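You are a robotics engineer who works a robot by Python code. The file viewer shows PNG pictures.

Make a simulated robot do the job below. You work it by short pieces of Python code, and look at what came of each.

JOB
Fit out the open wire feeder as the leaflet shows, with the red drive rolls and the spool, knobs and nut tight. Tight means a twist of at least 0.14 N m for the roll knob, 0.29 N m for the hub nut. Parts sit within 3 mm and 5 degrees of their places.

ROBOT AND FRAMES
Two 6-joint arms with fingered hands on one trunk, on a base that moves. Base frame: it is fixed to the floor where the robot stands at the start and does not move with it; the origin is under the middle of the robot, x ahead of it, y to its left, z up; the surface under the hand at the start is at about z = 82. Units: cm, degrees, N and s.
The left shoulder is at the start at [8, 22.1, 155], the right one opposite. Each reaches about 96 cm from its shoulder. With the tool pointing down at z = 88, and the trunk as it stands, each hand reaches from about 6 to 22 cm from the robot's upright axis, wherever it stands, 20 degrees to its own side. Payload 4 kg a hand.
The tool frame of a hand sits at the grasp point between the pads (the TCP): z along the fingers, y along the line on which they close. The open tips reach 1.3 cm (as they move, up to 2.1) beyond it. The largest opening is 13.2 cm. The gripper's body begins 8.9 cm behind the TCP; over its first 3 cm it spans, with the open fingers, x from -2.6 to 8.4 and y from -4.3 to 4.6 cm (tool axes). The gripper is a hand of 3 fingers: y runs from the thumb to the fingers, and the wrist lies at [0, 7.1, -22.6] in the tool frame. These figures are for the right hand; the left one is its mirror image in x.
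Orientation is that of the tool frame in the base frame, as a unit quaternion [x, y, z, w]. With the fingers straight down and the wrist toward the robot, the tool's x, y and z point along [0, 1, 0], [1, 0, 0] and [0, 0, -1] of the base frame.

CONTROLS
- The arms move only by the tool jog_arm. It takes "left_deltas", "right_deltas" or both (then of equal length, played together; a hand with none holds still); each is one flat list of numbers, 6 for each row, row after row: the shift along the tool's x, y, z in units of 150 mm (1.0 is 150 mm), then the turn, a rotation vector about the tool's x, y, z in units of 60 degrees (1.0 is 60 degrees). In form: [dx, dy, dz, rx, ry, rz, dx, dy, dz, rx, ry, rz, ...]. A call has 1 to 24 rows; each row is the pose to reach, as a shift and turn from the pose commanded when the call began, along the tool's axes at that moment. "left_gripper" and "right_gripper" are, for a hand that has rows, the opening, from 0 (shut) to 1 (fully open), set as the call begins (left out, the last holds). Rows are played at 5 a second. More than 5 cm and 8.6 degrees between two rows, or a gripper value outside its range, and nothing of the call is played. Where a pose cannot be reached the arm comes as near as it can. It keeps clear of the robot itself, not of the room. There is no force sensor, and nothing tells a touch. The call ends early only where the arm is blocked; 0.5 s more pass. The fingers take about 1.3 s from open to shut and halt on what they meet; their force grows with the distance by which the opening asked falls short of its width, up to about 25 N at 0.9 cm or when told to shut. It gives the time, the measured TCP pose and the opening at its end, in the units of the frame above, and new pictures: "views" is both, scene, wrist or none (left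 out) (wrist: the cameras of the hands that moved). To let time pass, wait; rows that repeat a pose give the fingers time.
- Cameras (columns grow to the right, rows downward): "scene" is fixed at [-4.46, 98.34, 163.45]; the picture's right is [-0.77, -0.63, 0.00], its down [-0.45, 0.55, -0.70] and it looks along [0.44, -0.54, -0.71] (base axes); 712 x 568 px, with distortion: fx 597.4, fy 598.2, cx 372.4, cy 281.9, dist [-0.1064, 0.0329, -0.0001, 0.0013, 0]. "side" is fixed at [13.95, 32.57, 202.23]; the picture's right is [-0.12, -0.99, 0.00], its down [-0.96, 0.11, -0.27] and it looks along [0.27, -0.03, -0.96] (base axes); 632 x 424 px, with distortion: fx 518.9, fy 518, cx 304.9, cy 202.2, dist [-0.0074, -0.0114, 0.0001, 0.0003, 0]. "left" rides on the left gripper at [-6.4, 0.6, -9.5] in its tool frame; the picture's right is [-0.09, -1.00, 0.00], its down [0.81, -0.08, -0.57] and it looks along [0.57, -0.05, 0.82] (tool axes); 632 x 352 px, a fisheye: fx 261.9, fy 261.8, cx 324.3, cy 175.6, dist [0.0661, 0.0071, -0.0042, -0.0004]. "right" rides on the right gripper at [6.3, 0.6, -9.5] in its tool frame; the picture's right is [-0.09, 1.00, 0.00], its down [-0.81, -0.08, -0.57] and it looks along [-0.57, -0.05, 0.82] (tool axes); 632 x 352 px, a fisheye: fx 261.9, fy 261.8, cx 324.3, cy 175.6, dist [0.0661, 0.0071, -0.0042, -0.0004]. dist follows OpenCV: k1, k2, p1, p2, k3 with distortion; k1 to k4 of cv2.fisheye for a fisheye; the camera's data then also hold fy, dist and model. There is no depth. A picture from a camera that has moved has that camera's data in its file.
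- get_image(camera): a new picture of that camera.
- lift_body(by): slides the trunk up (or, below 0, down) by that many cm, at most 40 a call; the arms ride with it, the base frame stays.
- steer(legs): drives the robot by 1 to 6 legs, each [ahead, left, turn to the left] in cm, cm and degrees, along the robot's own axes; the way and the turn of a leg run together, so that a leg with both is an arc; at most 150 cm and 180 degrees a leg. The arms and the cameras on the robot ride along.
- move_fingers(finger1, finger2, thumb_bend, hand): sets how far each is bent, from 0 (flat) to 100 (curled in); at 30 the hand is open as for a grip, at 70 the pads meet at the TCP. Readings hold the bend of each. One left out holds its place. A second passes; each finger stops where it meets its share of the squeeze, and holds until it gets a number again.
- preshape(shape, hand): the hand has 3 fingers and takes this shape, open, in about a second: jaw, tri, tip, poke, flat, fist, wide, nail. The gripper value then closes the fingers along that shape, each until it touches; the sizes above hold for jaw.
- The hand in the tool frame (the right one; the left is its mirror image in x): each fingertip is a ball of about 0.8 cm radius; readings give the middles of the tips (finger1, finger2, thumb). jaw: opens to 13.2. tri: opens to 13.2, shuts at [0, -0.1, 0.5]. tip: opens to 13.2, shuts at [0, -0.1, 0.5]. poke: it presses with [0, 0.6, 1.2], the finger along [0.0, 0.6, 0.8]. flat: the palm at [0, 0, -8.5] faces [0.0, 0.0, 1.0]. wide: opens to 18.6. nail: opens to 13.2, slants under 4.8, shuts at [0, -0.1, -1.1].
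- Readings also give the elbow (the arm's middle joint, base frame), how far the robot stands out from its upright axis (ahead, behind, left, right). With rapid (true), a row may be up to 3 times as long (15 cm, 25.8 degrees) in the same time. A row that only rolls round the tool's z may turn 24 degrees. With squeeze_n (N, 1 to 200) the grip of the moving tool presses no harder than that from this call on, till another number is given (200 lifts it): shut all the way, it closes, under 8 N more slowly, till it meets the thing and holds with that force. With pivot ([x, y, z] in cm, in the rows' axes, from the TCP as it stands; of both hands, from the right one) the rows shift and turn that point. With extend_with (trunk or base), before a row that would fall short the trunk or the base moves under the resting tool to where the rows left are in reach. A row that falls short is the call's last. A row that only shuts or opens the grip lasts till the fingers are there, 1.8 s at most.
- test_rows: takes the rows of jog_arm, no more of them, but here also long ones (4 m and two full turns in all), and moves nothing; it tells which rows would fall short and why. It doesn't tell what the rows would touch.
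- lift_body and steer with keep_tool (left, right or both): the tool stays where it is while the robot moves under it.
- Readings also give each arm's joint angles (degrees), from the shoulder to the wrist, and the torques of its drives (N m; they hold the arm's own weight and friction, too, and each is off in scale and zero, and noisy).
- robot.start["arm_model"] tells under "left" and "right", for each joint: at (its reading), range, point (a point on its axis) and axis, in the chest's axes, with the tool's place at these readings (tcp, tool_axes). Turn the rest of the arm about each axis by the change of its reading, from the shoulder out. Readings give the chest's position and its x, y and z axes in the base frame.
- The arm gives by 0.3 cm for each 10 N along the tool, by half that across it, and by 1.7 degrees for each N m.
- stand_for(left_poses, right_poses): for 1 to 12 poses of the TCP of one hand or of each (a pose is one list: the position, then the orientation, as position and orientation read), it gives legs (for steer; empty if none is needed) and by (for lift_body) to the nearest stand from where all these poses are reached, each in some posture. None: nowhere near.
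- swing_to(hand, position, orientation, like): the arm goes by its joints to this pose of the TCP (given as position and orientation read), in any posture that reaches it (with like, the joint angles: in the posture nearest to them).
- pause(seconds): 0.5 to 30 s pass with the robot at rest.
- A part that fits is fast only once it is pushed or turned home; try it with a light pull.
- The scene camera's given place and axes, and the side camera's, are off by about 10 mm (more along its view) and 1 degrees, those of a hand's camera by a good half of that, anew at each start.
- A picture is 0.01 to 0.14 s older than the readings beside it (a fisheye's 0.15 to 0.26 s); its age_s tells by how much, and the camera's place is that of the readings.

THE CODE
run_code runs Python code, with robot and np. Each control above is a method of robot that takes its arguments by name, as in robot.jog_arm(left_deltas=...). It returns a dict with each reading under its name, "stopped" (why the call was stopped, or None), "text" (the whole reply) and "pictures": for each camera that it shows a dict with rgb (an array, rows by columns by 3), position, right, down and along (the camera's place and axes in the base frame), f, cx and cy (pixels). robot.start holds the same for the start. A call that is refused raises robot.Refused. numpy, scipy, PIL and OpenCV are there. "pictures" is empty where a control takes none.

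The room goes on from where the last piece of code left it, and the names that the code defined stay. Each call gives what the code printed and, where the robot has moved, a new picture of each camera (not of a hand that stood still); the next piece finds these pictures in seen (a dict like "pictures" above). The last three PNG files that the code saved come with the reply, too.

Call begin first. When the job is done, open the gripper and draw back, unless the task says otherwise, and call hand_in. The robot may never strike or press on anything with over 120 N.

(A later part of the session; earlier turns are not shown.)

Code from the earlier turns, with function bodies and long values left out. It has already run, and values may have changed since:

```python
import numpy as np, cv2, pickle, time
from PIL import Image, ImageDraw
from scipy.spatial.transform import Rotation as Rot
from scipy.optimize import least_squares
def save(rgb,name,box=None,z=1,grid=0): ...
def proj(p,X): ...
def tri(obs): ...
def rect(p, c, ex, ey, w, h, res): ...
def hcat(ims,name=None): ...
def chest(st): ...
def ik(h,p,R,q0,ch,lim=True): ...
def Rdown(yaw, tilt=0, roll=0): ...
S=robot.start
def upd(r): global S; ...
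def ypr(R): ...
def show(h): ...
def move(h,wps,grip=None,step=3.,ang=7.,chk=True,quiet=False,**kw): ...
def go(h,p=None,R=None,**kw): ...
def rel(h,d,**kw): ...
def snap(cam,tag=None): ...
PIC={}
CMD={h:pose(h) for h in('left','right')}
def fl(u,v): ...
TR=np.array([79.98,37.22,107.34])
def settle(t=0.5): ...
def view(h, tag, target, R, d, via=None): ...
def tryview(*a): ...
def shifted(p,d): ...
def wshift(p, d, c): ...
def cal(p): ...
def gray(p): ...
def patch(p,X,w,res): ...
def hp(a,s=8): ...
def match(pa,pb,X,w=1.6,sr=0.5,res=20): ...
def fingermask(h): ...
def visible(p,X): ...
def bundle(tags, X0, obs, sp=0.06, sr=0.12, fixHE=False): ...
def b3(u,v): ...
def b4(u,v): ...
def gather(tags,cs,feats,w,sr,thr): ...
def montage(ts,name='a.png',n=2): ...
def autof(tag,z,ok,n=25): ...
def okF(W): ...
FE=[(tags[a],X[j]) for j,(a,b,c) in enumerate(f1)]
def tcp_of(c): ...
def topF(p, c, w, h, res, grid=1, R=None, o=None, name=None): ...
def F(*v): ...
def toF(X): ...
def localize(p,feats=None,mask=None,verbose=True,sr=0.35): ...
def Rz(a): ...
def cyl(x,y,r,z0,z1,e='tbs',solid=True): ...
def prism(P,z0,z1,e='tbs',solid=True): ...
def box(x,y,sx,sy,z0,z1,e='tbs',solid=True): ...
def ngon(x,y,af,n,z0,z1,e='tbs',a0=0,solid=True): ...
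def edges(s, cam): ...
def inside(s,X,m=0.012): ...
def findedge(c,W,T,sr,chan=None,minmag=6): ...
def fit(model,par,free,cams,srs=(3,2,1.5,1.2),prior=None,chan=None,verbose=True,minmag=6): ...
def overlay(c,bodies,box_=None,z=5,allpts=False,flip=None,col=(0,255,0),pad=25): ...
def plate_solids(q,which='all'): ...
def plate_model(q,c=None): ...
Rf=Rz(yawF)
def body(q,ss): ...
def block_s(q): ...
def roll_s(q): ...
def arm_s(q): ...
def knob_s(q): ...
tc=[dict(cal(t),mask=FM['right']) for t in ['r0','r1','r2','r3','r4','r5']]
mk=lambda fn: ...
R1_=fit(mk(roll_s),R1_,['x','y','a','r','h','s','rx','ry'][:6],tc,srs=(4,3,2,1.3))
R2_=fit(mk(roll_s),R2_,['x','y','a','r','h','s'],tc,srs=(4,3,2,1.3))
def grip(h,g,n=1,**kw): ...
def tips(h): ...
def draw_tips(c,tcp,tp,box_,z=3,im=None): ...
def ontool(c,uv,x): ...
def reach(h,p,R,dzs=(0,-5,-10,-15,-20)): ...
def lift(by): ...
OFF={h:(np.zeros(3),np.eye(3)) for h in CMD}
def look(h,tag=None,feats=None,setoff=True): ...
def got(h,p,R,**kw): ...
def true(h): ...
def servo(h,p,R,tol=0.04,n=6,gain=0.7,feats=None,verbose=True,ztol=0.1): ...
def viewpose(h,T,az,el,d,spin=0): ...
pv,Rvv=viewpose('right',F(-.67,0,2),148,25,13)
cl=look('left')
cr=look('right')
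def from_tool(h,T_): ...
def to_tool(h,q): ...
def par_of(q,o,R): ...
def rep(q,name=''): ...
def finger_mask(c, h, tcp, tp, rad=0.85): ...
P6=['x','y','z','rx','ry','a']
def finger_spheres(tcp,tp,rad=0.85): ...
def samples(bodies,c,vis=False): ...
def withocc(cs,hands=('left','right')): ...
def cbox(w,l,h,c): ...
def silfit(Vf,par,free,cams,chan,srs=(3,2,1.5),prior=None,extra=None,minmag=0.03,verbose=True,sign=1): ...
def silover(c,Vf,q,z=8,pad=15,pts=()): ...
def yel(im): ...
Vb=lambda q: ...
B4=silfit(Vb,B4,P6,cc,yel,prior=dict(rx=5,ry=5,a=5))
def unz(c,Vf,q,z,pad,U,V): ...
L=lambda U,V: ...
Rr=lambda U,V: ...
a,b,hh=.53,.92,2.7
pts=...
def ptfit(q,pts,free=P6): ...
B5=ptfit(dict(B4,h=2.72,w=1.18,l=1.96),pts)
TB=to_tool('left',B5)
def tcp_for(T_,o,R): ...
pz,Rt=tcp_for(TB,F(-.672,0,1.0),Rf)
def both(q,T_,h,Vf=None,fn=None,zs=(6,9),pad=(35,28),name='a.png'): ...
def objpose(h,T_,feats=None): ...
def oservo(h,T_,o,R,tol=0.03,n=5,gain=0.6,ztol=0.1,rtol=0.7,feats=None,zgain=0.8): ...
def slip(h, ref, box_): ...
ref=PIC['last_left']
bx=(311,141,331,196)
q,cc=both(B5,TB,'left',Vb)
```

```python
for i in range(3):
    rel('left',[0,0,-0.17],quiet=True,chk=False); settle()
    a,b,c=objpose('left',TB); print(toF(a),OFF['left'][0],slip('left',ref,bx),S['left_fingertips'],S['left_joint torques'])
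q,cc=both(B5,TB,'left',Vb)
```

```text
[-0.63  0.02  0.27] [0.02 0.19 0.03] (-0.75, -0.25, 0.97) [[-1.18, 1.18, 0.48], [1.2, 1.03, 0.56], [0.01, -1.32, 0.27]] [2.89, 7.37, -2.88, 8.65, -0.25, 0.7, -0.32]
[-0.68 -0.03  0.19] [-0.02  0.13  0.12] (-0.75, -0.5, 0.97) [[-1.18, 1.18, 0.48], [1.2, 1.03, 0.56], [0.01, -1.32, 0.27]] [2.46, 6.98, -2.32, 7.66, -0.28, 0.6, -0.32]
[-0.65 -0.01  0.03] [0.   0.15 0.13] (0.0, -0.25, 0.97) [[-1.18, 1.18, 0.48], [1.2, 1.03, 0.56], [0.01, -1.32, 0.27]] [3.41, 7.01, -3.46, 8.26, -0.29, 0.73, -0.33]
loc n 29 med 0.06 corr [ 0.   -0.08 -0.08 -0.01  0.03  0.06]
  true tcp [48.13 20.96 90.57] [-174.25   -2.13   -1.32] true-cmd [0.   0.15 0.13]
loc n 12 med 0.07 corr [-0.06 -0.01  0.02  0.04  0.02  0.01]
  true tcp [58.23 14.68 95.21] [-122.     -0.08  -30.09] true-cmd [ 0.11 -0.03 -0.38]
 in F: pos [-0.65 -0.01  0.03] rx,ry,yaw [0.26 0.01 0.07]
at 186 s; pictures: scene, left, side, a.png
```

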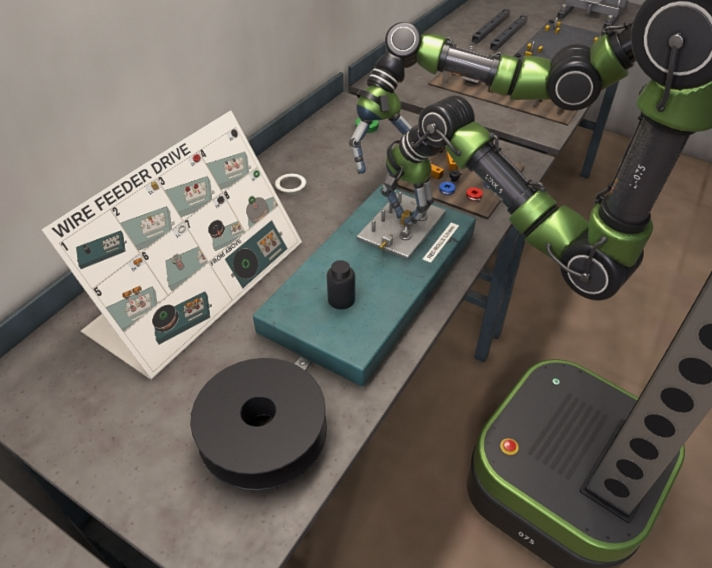

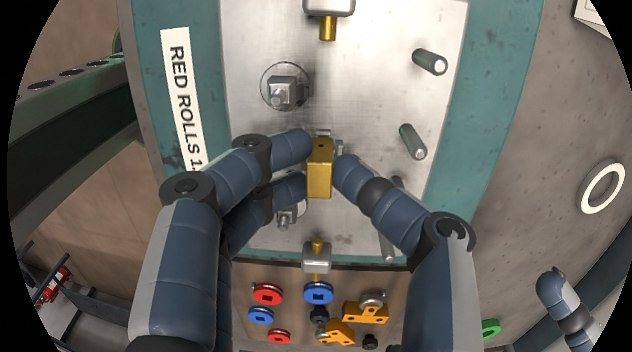

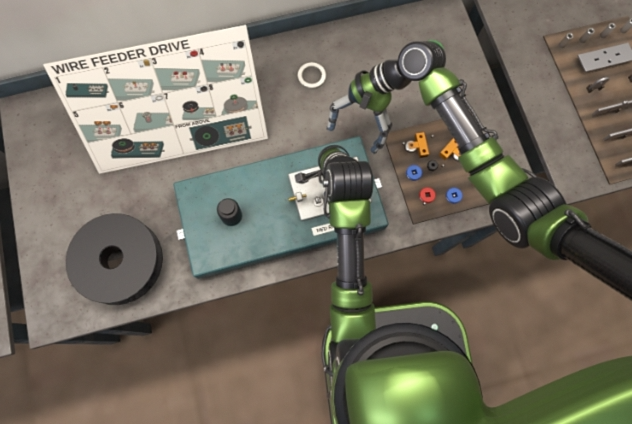

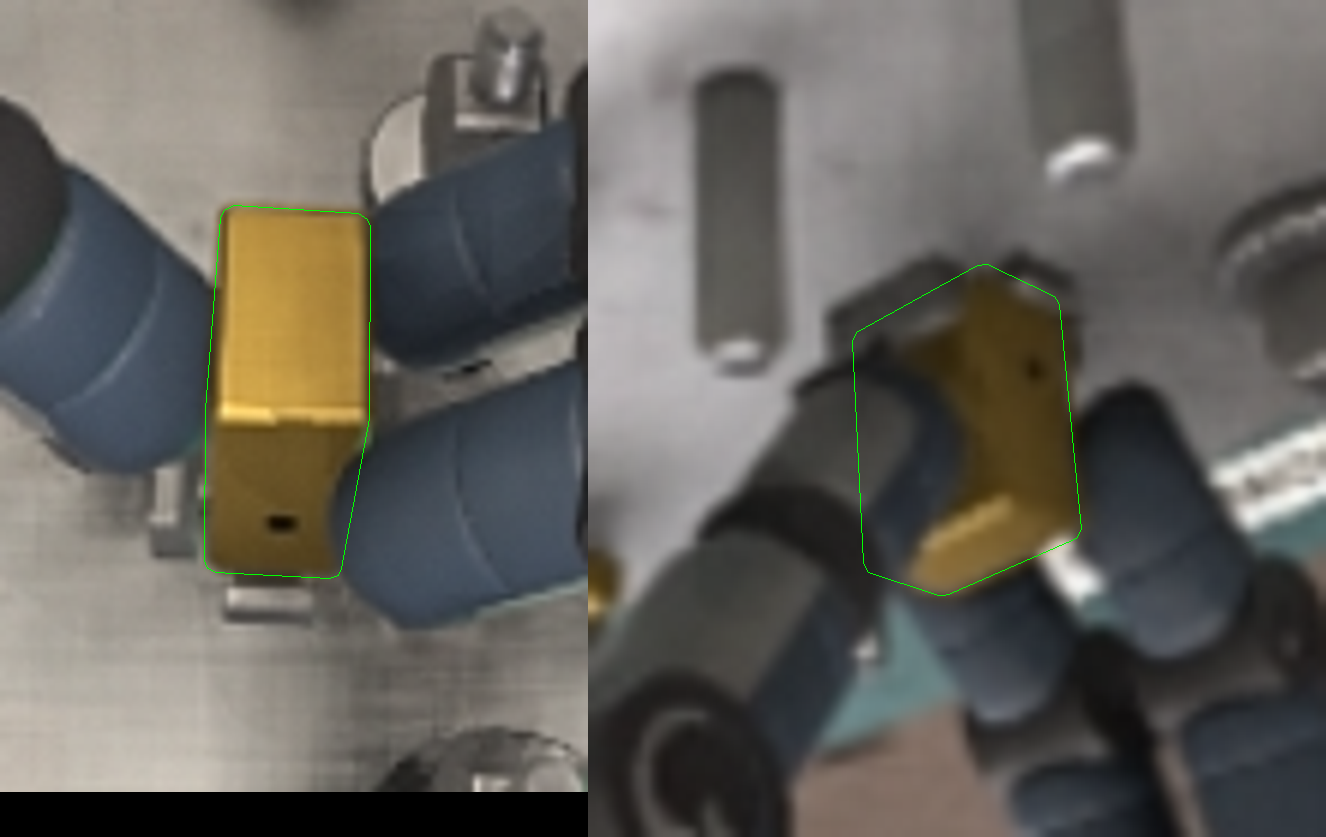

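```python
for i in range(3):
    rel('left',[0,0,-0.15],quiet=True,chk=False); settle()
    a,b,c=objpose('left',TB); print(toF(a),OFF['left'][0],slip('left',ref,bx),S['left_fingertips'],S['left_joint torques'])
q,cc=both(B5,TB,'left',Vb)
```

```text
[-0.58  0.03 -0.06] [0.07 0.21 0.19] (0.0, -0.25, 0.97) [[-1.18, 1.18, 0.48], [1.2, 1.03, 0.56], [0.01, -1.32, 0.27]] [2.79, 8.24, -3.01, 8.13, -0.35, 0.92, -0.32]
[-0.62  0.06 -0.12] [0.02 0.23 0.28] (0.0, 0.0, 0.96) [[-1.18, 1.18, 0.48], [1.2, 1.03, 0.56], [0.01, -1.32, 0.27]] [3.13, 6.59, -3.1, 7.41, -0.39, 0.52, -0.4]
[-0.61  0.06 -0.17] [0.03 0.23 0.38] (-0.25, 0.0, 0.97) [[-1.18, 1.18, 0.48], [1.2, 1.03, 0.56], [0.01, -1.32, 0.27]] [2.6, 5.86, -2.72, 6.23, -0.18, 0.56, -0.42]
loc n 27 med 0.05 corr [ 0.   -0.01  0.01  0.06  0.04 -0.01]
  true tcp [48.16 21.04 90.38] [-174.26   -2.04   -1.3 ] true-cmd [0.03 0.23 0.39]
loc n 13 med 0.07 corr [-0.08 -0.01  0.01  0.03  0.02  0.  ]
  true tcp [58.18 14.67 95.21] [-122.     -0.09  -30.08] true-cmd [ 0.06 -0.04 -0.38]
 in F: pos [-0.61  0.06 -0.17] rx,ry,yaw [ 0.23 -0.07  0.05]
at 189 s; pictures: scene, side, a.png
```

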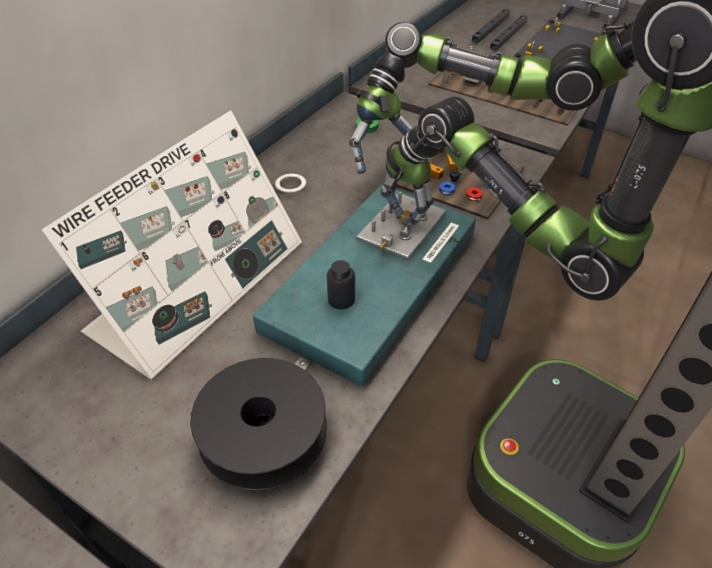

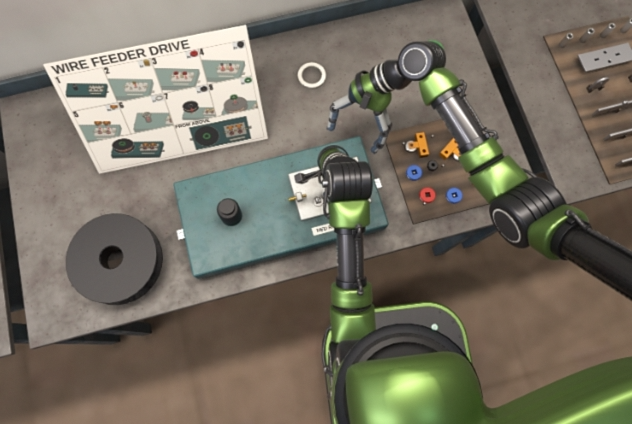

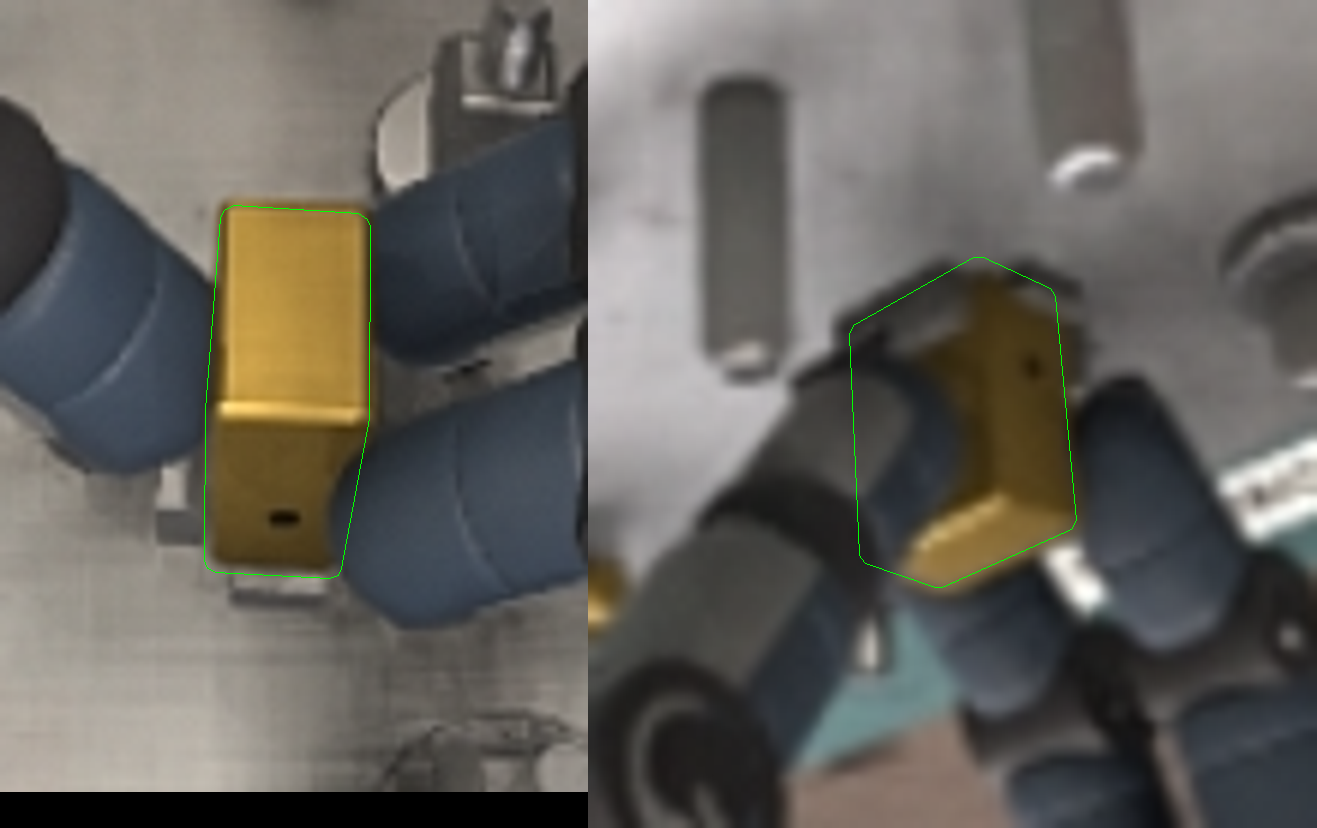

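```python
rel('left',[-.03,-.03,0.2],quiet=True,chk=False)
grip('left',0.16,n=2); tips('left')
rel('left',[0,0,2.5],step=.8,chk=False); settle()
cl=look('left'); cr=look('right'); cc=withocc([cl,cr])
BF=par_of(B5,F(-.672,0,-.08),Rf)
hcat([silover(c,Vb,BF,z,p_) for c,z,p_ in zip(cc,(7,10),(25,20))],'a.png')
```

```text
left jaw w 2.12 bend [64.0, 64.0, 63.0] tips [[-1.14, 1.75, 0.47], [1.24, 1.86, 0.53], [0.02, -2.03, 0.31]]
left t192.0 p [48.04 21.08 92.83] ypr [-174.14   -1.96   -1.32] w 2.13 | meas-cmd [-0.05  0.3   0.14] [ 0.15 -0.04  0.17] q [-3.8, -2.8, 0.0, 121.9, -7.0, -81.5, -172.3]
loc n 27 med 0.07 corr [ 0.02  0.03  0.03 -0.    0.07  0.03]
  true tcp [48.13 21.07 92.85] [-174.29   -2.07   -1.29] true-cmd [0.03 0.29 0.16]
loc n 17 med 0.07 corr [-0.09 -0.01  0.   -0.    0.02 -0.03]
  true tcp [58.2  14.68 95.2 ] [-122.04   -0.12  -30.06] true-cmd [ 0.08 -0.03 -0.39]
at 193 s; pictures: scene, left, side, a.png
```

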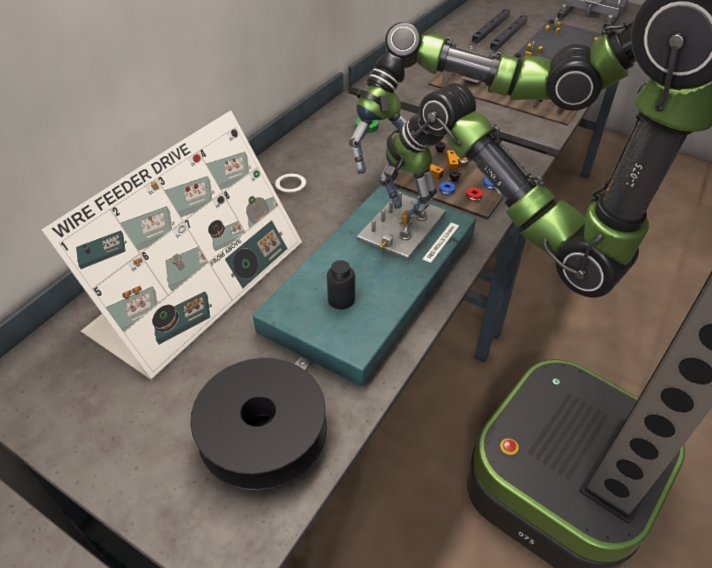

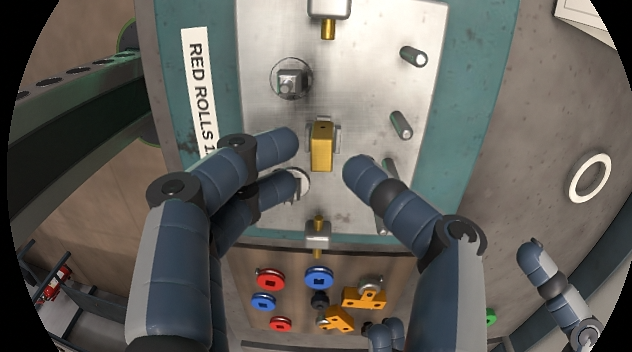

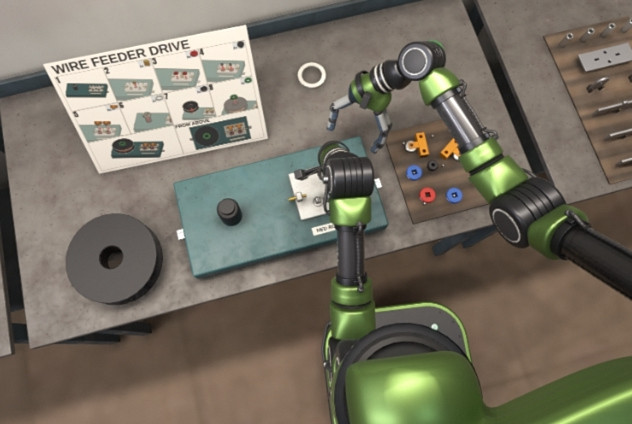

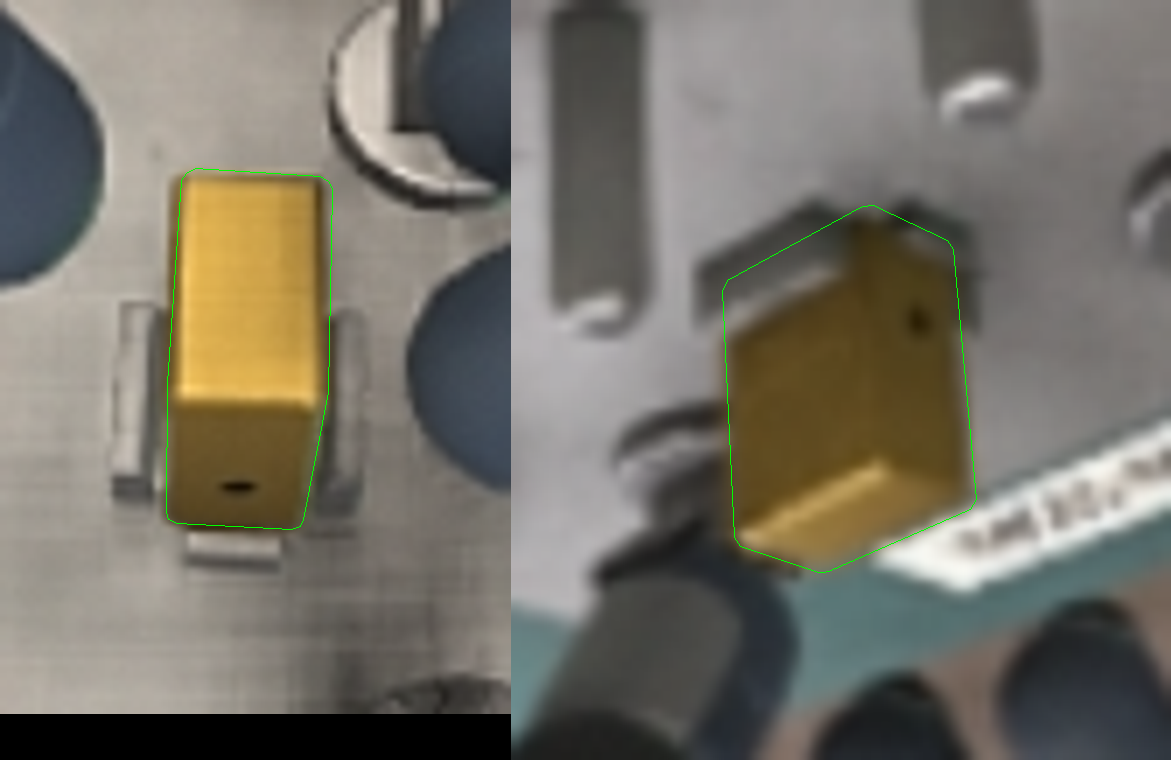

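```python
print(tri([(cal('r1'),b3(447,858)),(cal('r2'),(259,598-352)),(cal('r5'),(966-632,960-704))]))
for y in(-80,-87,-100): reach('left',[45.6,-2.5,83.9],Rdown(y),(0,5,10,15))
for y in(-80,-87,-100): reach('left',[45.6,-2.5,87],Rdown(y),(0,5,10,15))
reach('left',F(-2.57,3.5,1.8),Rdown(-168),(0,5,10,15))
reach('left',F(-2.57,3.5,6),Rdown(-168),(0,5,10,15))
reach('left',F(-2.57,-3.5,6),Rdown(-156),(0,5,10,15))
reach('left',[47.9,-15.7,83.9],Rdown(-152),(0,5,10,15))
reach('right',pv,Rvv,(0,5,10,15))
save(PIC['r4']['rgb'],'a.png',(280,60,480,260),5)
```

```text
(array([43.79, -1.48, 83.55]), array([0.18, 0.35, 0.28]))
left [45.6 -2.5 83.9] -80.0 0:- 5:- 10:[-39, 22, 57, -26, -109, -43] 15:[-39, 27, 40, -25, -99, -38]
left [45.6 -2.5 83.9] -87.0 0:- 5:- 10:[-40, 21, 59, -30, -107, -49] 15:[-40, 25, 43, -28, -97, -43]
left [45.6 -2.5 83.9] -100.0 0:- 5:[-41, 16, 74, -36, -109, -66] 10:[-41, 18, 63, -34, -102, -60] 15:[-41, 22, 48, -33, -93, -54]
left [45.6 -2.5 87. ] -80.0 0:- 5:- 10:[-39, 20, 65, -28, -115, -46] 15:[-39, 23, 52, -26, -106, -41]
left [45.6 -2.5 87. ] -87.0 0:- 5:- 10:[-40, 19, 67, -31, -112, -52] 15:[-40, 22, 54, -29, -104, -47]
left [45.6 -2.5 87. ] -100.0 0:- 5:[-41, 16, 79, -37, -114, -69] 10:[-41, 17, 70, -35, -107, -63] 15:[-41, 19, 58, -34, -99, -58]
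left [45.7 24.1 89.9] -168.0 0:[1, -9, 122, -7, -74, -169] 5:[1, -10, 115, -8, -65, -168] 10:[1, -11, 107, -9, -57, -167] 15:[1, -10, 98, -10, -49, -165]
left [45.7 24.1 94.1] -168.0 0:[1, -6, 127, -7, -82, -170] 5:[1, -9, 121, -8, -73, -169] 10:[1, -11, 114, -8, -64, -168] 15:[1, -11, 106, -9, -56, -166]
left [46.8 17.2 94.1] -156.0 0:[-14, -2, 123, -23, -87, -148] 5:[-14, -5, 117, -24, -79, -145] 10:[-14, -7, 110, -24, -72, -141] 15:[-14, -7, 102, -26, -64, -137]
left [ 47.9 -15.7  83.9] -152.0 0:[-51, 24, 70, -39, -86, -102] 5:[-51, 25, 60, -40, -79, -96] 10:[-51, 29, 46, -42, -71, -89] 15:-
right [58.1 14.7 95.6] -122.0 0:[-24, 40, 59, 44, -78, 155] 5:[-24, 40, 50, 46, -72, 149] 10:[-24, 43, 35, 49, -64, 140] 15:-
at 193 s; pictures: a.png
```

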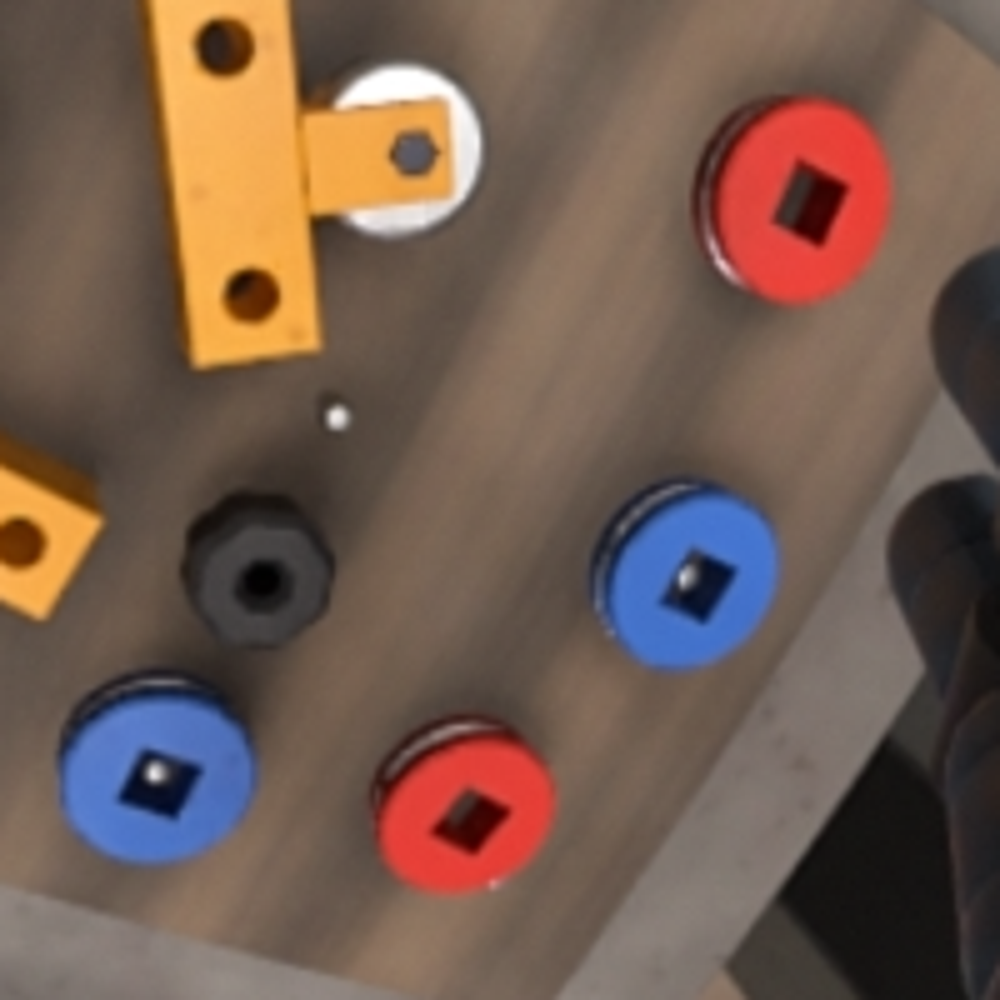

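```python
RP=([52,-36,100],Rdown(-115,0,10))
move('right',[(pv+[3,-8,4],Rvv),([56,-18,101],Rdown(-115,0,0)),RP])
go('left',F(-.67,0,6),Rdown(-168),chk=False)
lift(10)
move('left',[([46,6,98],Rdown(-130)),([R1_['x'],R1_['y'],87],Rdown(-87))],grip=0.34); settle()
c=look('left'); tips('left')
R1_=fit(mk(roll_s),R1_,['x','y','a','r','h','s'],tc+withocc([c],['left']),srs=(2,1.3))
overlay(c,mk(roll_s)(R1_),z=5,pad=50).save('a.png')
```

```text
right t197.5 p [ 51.83 -36.4   99.73] ypr [-115.18   -0.14    9.91] w 9.28 | meas-cmd [-0.17 -0.4  -0.27] [-0.09  0.14 -0.18] q [27.1, 13.1, 0.0, 114.4, 44.1, -111.8, 107.3]
left t198.3 p [48.27 21.05 94.17] ypr [-168.14    0.      0.  ] w 2.13 | meas-cmd [0.14 0.1  0.08] [ 0.    0.   -0.14] q [-4.2, -2.9, 0.0, 123.8, -10.4, -82.2, -166.2]
None [0.31, -0.06, 149.78] [-75.3, 8.7]
left t200.7 p [ 48.22  21.04 104.18] ypr [-168.14    0.      0.  ] w 2.13 | meas-cmd [0.09 0.09 0.09] [ 0.    0.   -0.14] q [-4.3, -2.7, 0.0, 124.2, -10.4, -82.7, -166.3]
right t200.7 p [ 51.81 -36.33 109.89] ypr [-115.18   -0.14    9.91] w 9.28 | meas-cmd [-0.19 -0.33 -0.11] [-0.09  0.14 -0.18] q [27.0, 13.3, 0.0, 114.6, 44.1, -112.0, 107.7]
left t204.8 p [45.8  -2.26 87.04] ypr [-87.14   0.35  -0.11] w 4.47 | meas-cmd [0.2  0.22 0.04] [ 0.34  0.12 -0.14] q [-39.7, 18.2, 0.0, 68.6, -31.3, -113.0, -53.2]
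loc n 14 med 0.17 corr [ 0.06 -0.04 -0.02  0.01  0.06 -0.01]
  true tcp [45.92 -2.27 87.12] [-87.32   0.26   0.06] true-cmd [0.31 0.2  0.12]
left jaw w 4.47 bend [56.0, 57.0, 56.0] tips [[-1.18, 2.99, 0.46], [1.16, 3.04, 0.53], [-0.01, -3.18, 0.35]]
fit n 530 med 0.20 x=45.595(0.005) y=-2.472(0.004) a=-0.681(0.880) r=1.824(0.004) h=1.293(0.008) s=1.247(0.008)
at 205 s; pictures: scene, right, left, side, a.png
```

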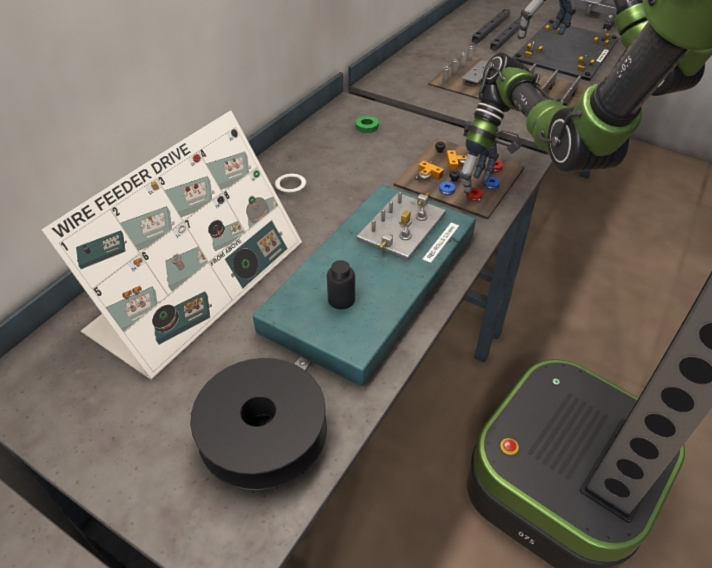

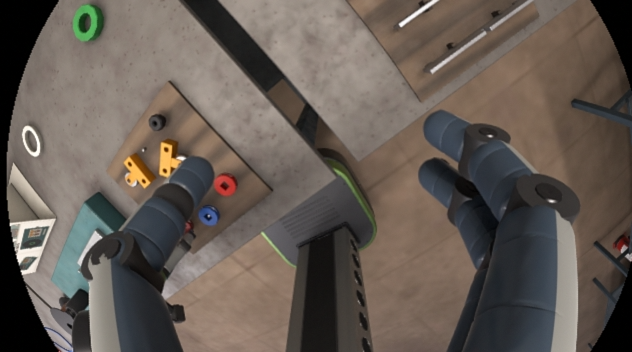

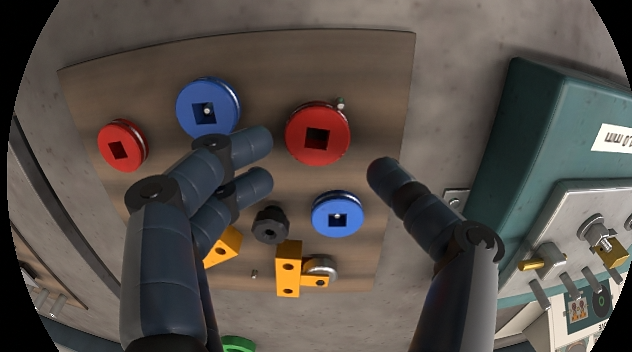

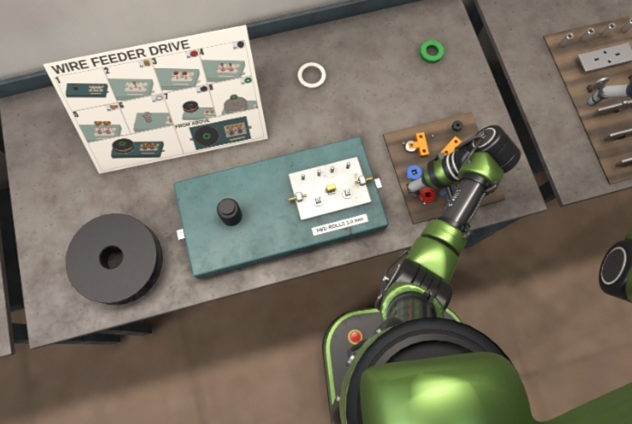

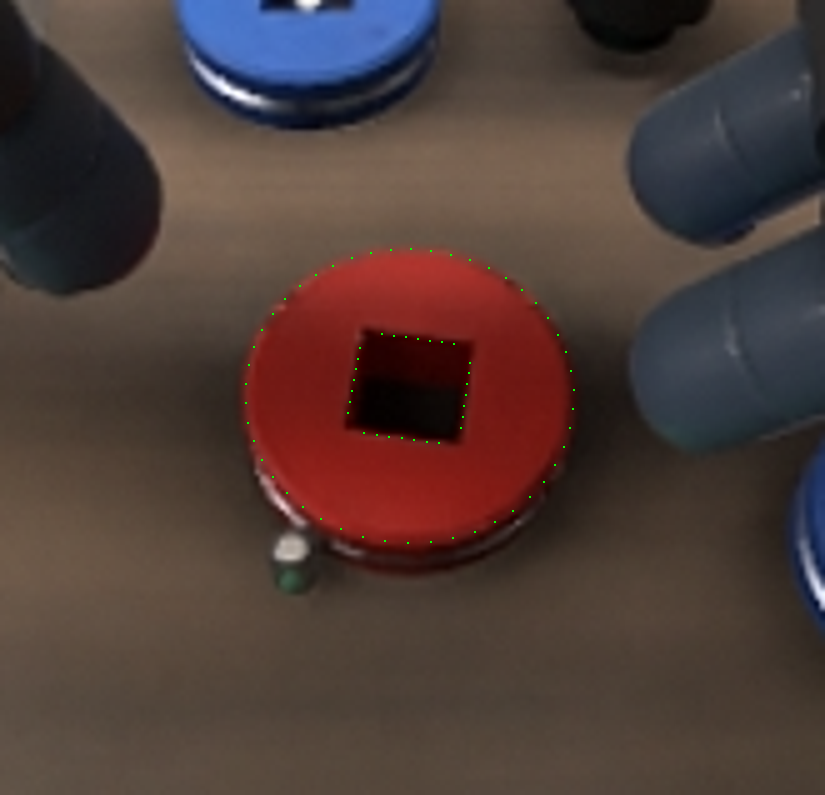

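```python
I_=(np.zeros(3),np.eye(3))
def pick(h,xy,z,R,yoff=0.1,sq=8,tol=0.06):
    p=np.array([xy[0],xy[1],z])-R[:,1]*yoff
    got(h,p+[0,0,0.8],R,step=.8,quiet=True); settle()
    oservo(h,I_,p+[0,0,.5],R,tol=.1,n=1,ztol=.3,gain=.8)
    oservo(h,I_,p,R,tol=tol,n=3,ztol=.08)
    grip(h,0.0,n=1,squeeze_n=sq); settle(1.0); tips(h)
pick('left',(R1_['x'],R1_['y']),83.92,Rdown(-86))
c=look('left'); q=fit(mk(roll_s),R1_,P6,withocc([c],['left']),srs=(3,2,1.2),prior=dict(rx=3,ry=3,z=.1)); TR=to_tool('left',q); print(TR)
rel('left',[0,0,2.5],step=.6); settle(); tips('left')
c=look('left'); q=fit(mk(roll_s),par_of(q,*from_tool('left',TR)),P6,withocc([c],['left']),srs=(3,2,1.2),prior=dict(rx=3,ry=3,z=.1)); TR=to_tool('left',q); print(TR)
overlay(withocc([c],['left'])[0],mk(roll_s)(q),z=6,pad=30).save('a.png')
```

```text
os 0 err(F) [-0.    0.03 -0.36] [ 0.49 -0.1  -0.29]
  os 1 err(F) [-0.04 -0.01 -0.01] [ 0.41 -0.15 -0.2 ]
  os 0 err(F) [-0.03 -0.01 -0.51] [ 0.4  -0.16 -0.19]
  os 1 err(F) [ 0.1  -0.06 -0.29] [ 0.54  0.09 -0.16]
localize: too few 3
  os 2 err(F) [ 0.13 -0.03 -0.21] [ 0.14  0.11 -0.19]
localize: too few 3
  os 3 err(F) [ 0.25  0.09 -0.32] [ 0.15 -0.03 -0.32]
left jaw w 3.33 bend [66.0, 64.0, 56.0] tips [[-1.19, 1.58, 0.42], [1.18, 1.76, 0.48], [0.03, -3.08, 0.28]]
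localize: too few 3
  true tcp [45.67 -2.4  84.13] [-85.64   0.12   0.1 ] true-cmd [0.27 0.2  0.64]
Traceback (most recent call last):
  File "code41", line 9, in <module>
    c=look('left'); q=fit(mk(roll_s),R1_,P6,withocc([c],['left']),srs=(3,2,1.2),prior=dict(rx=3,ry=3,z=.1)); TR=to_tool('left',q); print(TR)
                      ~~~^^^^^^^^^^^^^^^^^^^^^^^^^^^^^^^^^^^^^^^^^^^^^^^^^^^^^^^^^^^^^^^^^^^^^^^^^^^^^^^^^^
KeyError: 'rx'
at 214 s; pictures: scene, left, side
```

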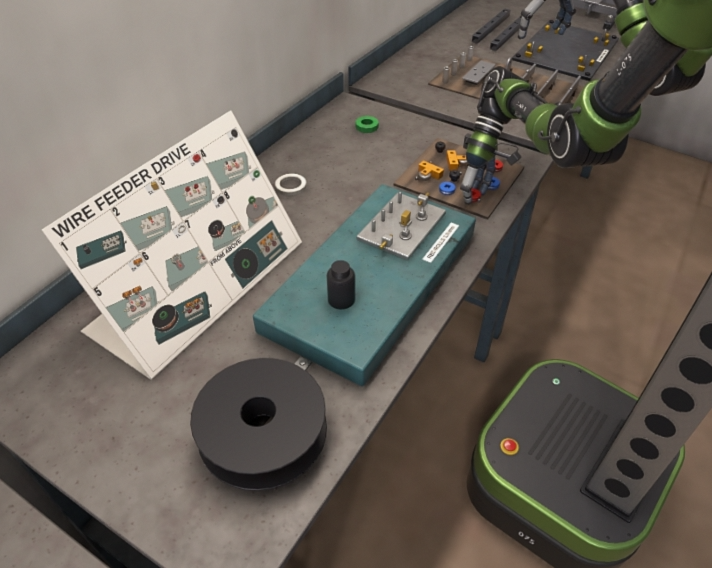

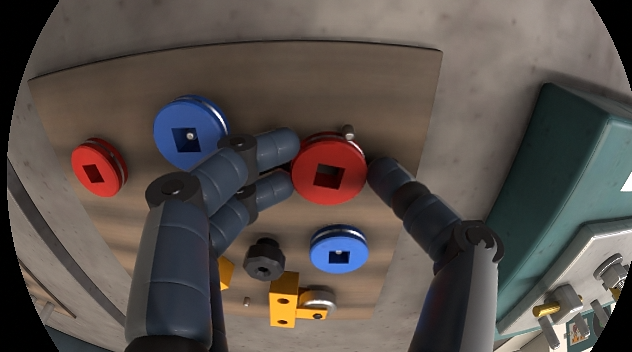

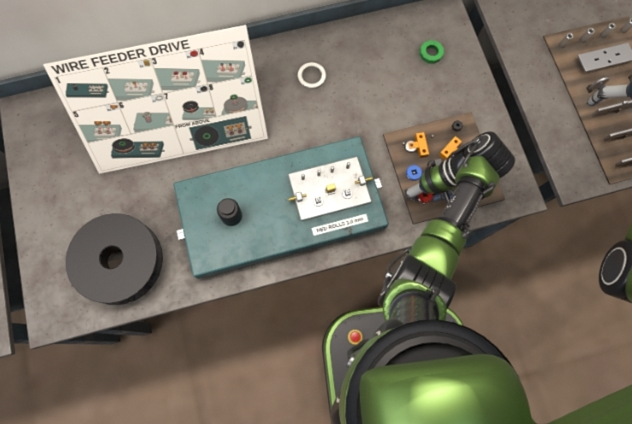

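```python
save(PIC['last_left']['rgb'][::-1,::-1],'b.png',(200,110,420,260),5)
rel('left',[0,0,0.45],chk=False); 
grip('left',0.38,n=2); tips('left')
rel('left',[0,0,1.5],step=.6); settle()
R1_.update(rx=0,ry=0); R2_.update(rx=0,ry=0)
FE0=list(FE); FE=[f for f in FE0 if np.hypot(f[1][0]-45.6,f[1][1]+2.5)>1]
c=look('left'); cc=withocc([c],['left'])
q=fit(mk(roll_s),dict(R1_,y=R1_['y']+.5),['x','y','a'],cc,srs=(10,6,3,2,1.2))
overlay(cc[0],mk(roll_s)(q),z=5,pad=40).save('a.png')
```

```text
left t214.1 p [45.56 -2.37 84.23] ypr [-85.64  -0.11  -0.  ] w 3.26 | meas-cmd [0.16 0.23 0.29] [ 0.15 -0.05  0.04] q [-39.7, 19.1, 0.0, 62.6, -29.2, -109.1, -48.8]
left jaw w 4.31 bend [59.0, 58.0, 57.0] tips [[-1.19, 2.74, 0.56], [1.22, 2.9, 0.42], [0.02, -2.88, 0.38]]
left t217.3 p [45.49 -2.33 85.43] ypr [-85.64  -0.22  -0.12] w 5.07 | meas-cmd [ 0.09  0.27 -0.01] [0.03 0.06 0.04] q [-39.7, 18.5, 0.0, 65.6, -29.7, -111.2, -50.2]
loc n 7 med 0.10 corr [-0.05 -0.02  0.02 -0.01  0.04  0.01]
  true tcp [45.62 -2.38 85.52] [-85.77  -0.13  -0.02] true-cmd [0.22 0.21 0.07]
fit n 72 med 0.31 x=45.744(0.008) y=-2.188(0.006) a=-1.445(1.787)
at 218 s; pictures: scene, left, side, b.png, a.png
```

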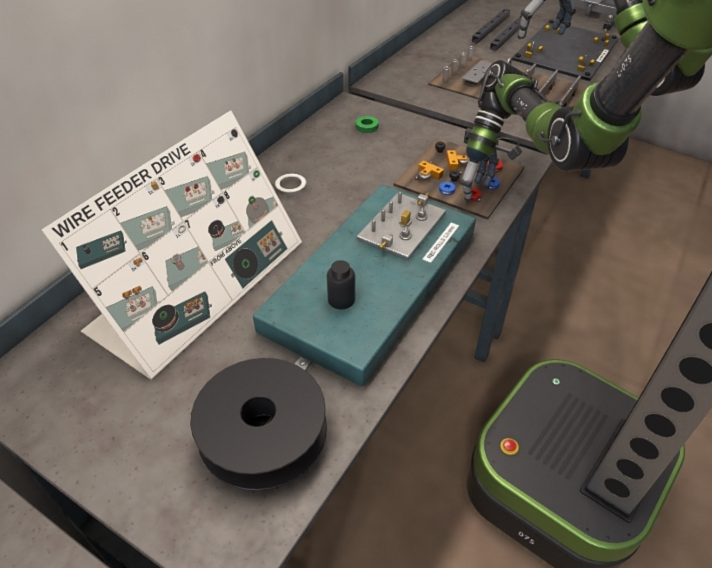

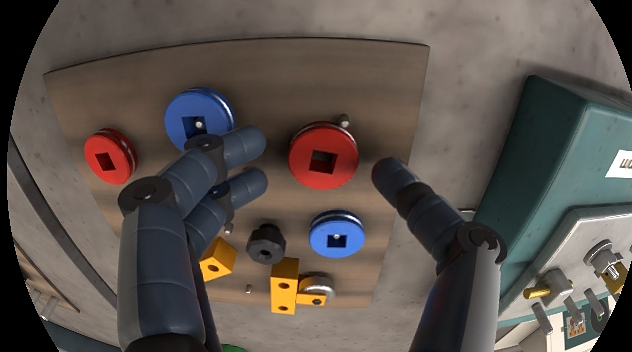

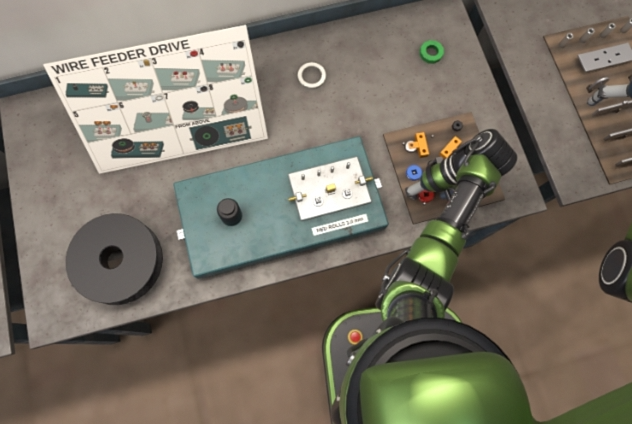

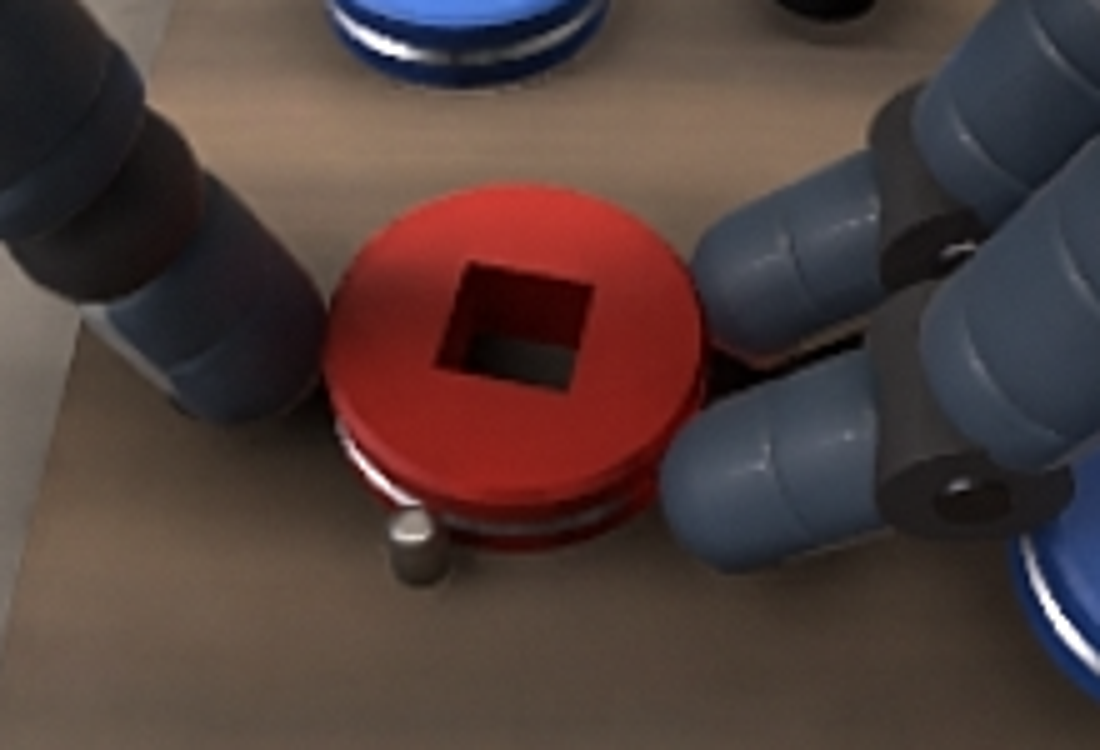

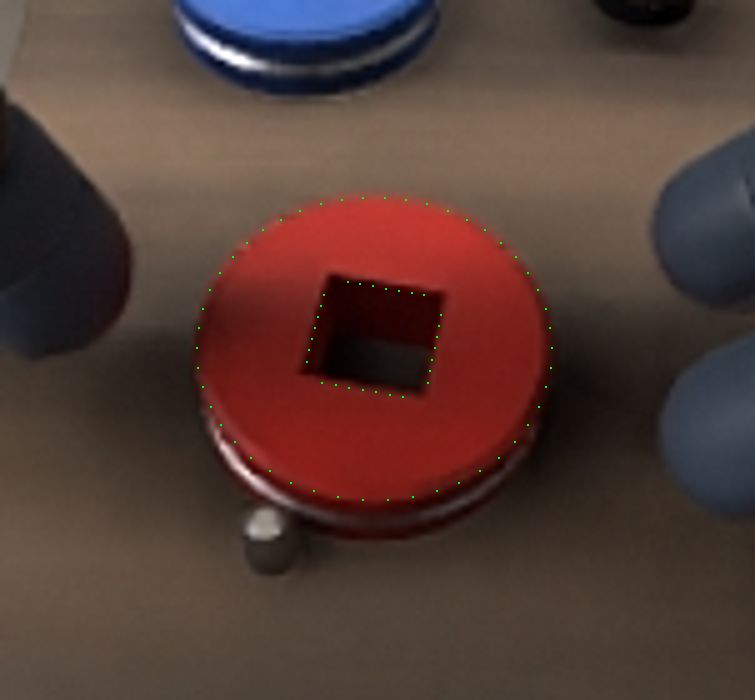

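```python
R1_=q
go('left',[47,-1,88],Rdown(-100),grip=0.27)
T=np.array([47,-1,87.5])
for az in(150,160,170):
    for el in(20,30):
        p,R=viewpose('right',T,az,el,9); print(az,el,end=' '); reach('right',p,R,(0,))
```

```text
left t219.0 p [46.97 -0.71 88.13] ypr [-99.98   0.23  -0.02] w 3.51 | meas-cmd [-0.03  0.29  0.13] [ 0.23 -0.02  0.02] q [-38.5, 15.5, 0.0, 74.3, -36.6, -107.6, -67.3]
150 20 right [54.3 -5.2 90.6] -120.0 0:[-5, 29, 50, 52, -83, 129]
150 30 right [53.8 -4.9 92. ] -120.0 0:[-7, 21, 68, 46, -82, 133]
160 20 right [54.9 -3.9 90.6] -110.0 0:[-7, 38, 35, 51, -85, 120]
160 30 right [54.3 -3.7 92. ] -110.0 0:[-9, 26, 61, 46, -86, 126]
170 20 right [55.3 -2.5 90.6] -100.0 0:-
170 30 right [54.7 -2.4 92. ] -100.0 0:[-12, 31, 52, 46, -89, 118]
at 219 s; pictures: scene, left, side
```

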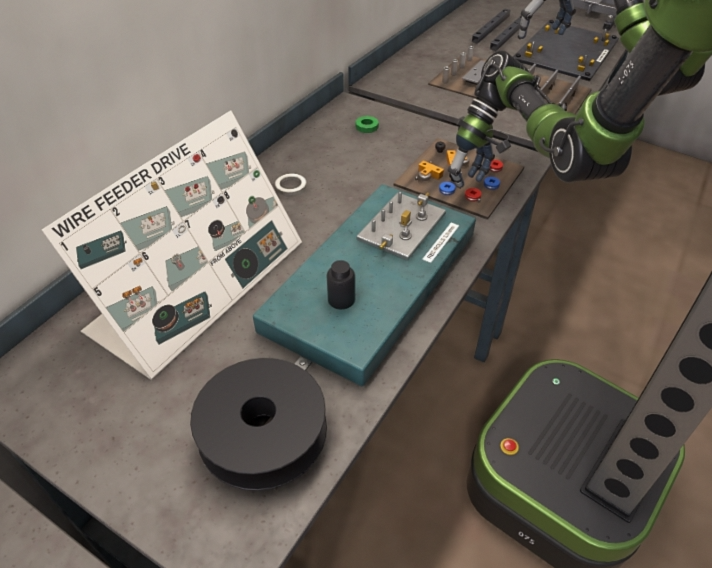

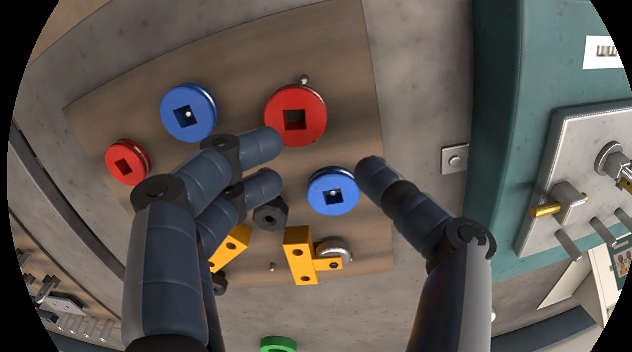

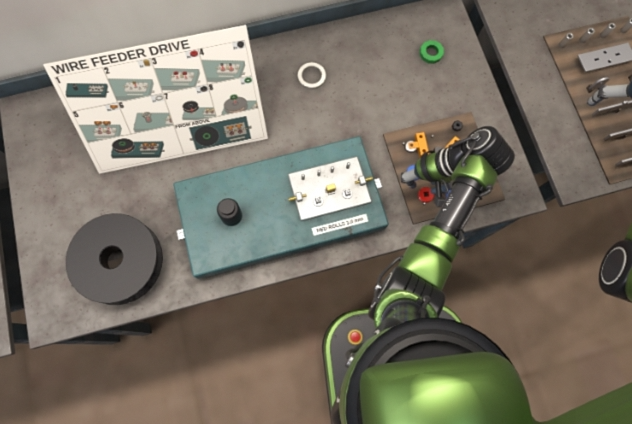

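```python
move('left',[([47,0,96],Rdown(-120)),(F(-.67,2,6),Rdown(-125))])
pv2,Rv2=viewpose('right',F(-.67,2,4.5),145,18,12)
move('right',[([56,-18,104],Rdown(-115,0,0)),(pv2+[3,-8,4],Rv2),(pv2,Rv2)],grip=0.9); settle()
ims=[]
def sidelook():
    cl=look('left'); cr=look('right'); t=tcp_of(cl); tips('left')
    # rectify on the tool's y-z plane
    im=Image.fromarray(rect(cr,t[0]+t[1]@[0,0,-1.5],t[1][:,1],t[1][:,2],13,8,80)); d=ImageDraw.Draw(im)
    for z in(0,1,2): d.line([(0,(z+1.5+4)*80),(1040,(z+1.5+4)*80)],fill=(255,255,0))
    for tp in S['left_fingertips']:
        X=t[0]+t[1]@tp; o=t[1].T@(cr['position']-t[0]); a=np.array(tp); a=o+(a-o)*(0-o[0])/(a[0]-o[0])
        u,v=(a[1]+6.5)*80,(a[2]+5.5)*80; d.ellipse([u-64,v-64,u+64,v+64],outline=(0,255,0))
    return im
sidelook().save('a.png')
upd(robot.preshape(shape='nail',hand='left')); grip('left',0.27,n=2); settle(); sidelook().save('b.png')
```

```text
left t221.8 p [47.85 23.03 94.16] ypr [-124.66    0.      0.  ] w 3.71 | meas-cmd [0.02 0.1  0.07] [0.   0.   0.34] q [-7.7, -3.0, 0.0, 107.1, -35.1, -84.3, -119.7]
right t226.6 p [57.02 16.55 96.35] ypr [-125.13    0.05  -36.96] w 11.93 | meas-cmd [-0.16  0.17  0.05] [ 0.02 -0.06 -0.13] q [-24.1, 42.4, 0.0, 36.7, 53.2, -64.6, 145.2]
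loc n 37 med 0.10 corr [ 0.07  0.04  0.08  0.08 -0.01  0.  ]
  true tcp [47.89 23.16 94.17] [-124.71    0.04    0.14] true-cmd [0.06 0.23 0.08]
loc n 16 med 0.06 corr [-0.01 -0.21 -0.03 -0.02 -0.03  0.11]
  true tcp [57.07 16.51 96.21] [-125.12   -0.15  -36.9 ] true-cmd [-0.1   0.13 -0.09]
left jaw w 3.71 bend [60.0, 60.0, 59.0] tips [[-1.22, 2.48, 0.46], [1.17, 2.55, 0.5], [-0.03, -2.73, 0.48]]
loc n 38 med 0.11 corr [ 0.01  0.05 -0.1  -0.02 -0.02  0.06]
  true tcp [47.9  23.01 94.2 ] [-124.71    0.04    0.09] true-cmd [0.07 0.08 0.11]
loc n 16 med 0.08 corr [ 0.   -0.21 -0.03 -0.03 -0.02  0.08]
  true tcp [57.08 16.5  96.21] [-125.14   -0.15  -36.9 ] true-cmd [-0.09  0.12 -0.08]
left nail w 3.59 bend [64.0, 64.0, 48.0] tips [[-1.17, 2.49, -1.05], [1.17, 2.47, -1.07], [0.07, -2.57, -1.26]]
at 231 s; pictures: scene, right, left, side, a.png, b.png
```

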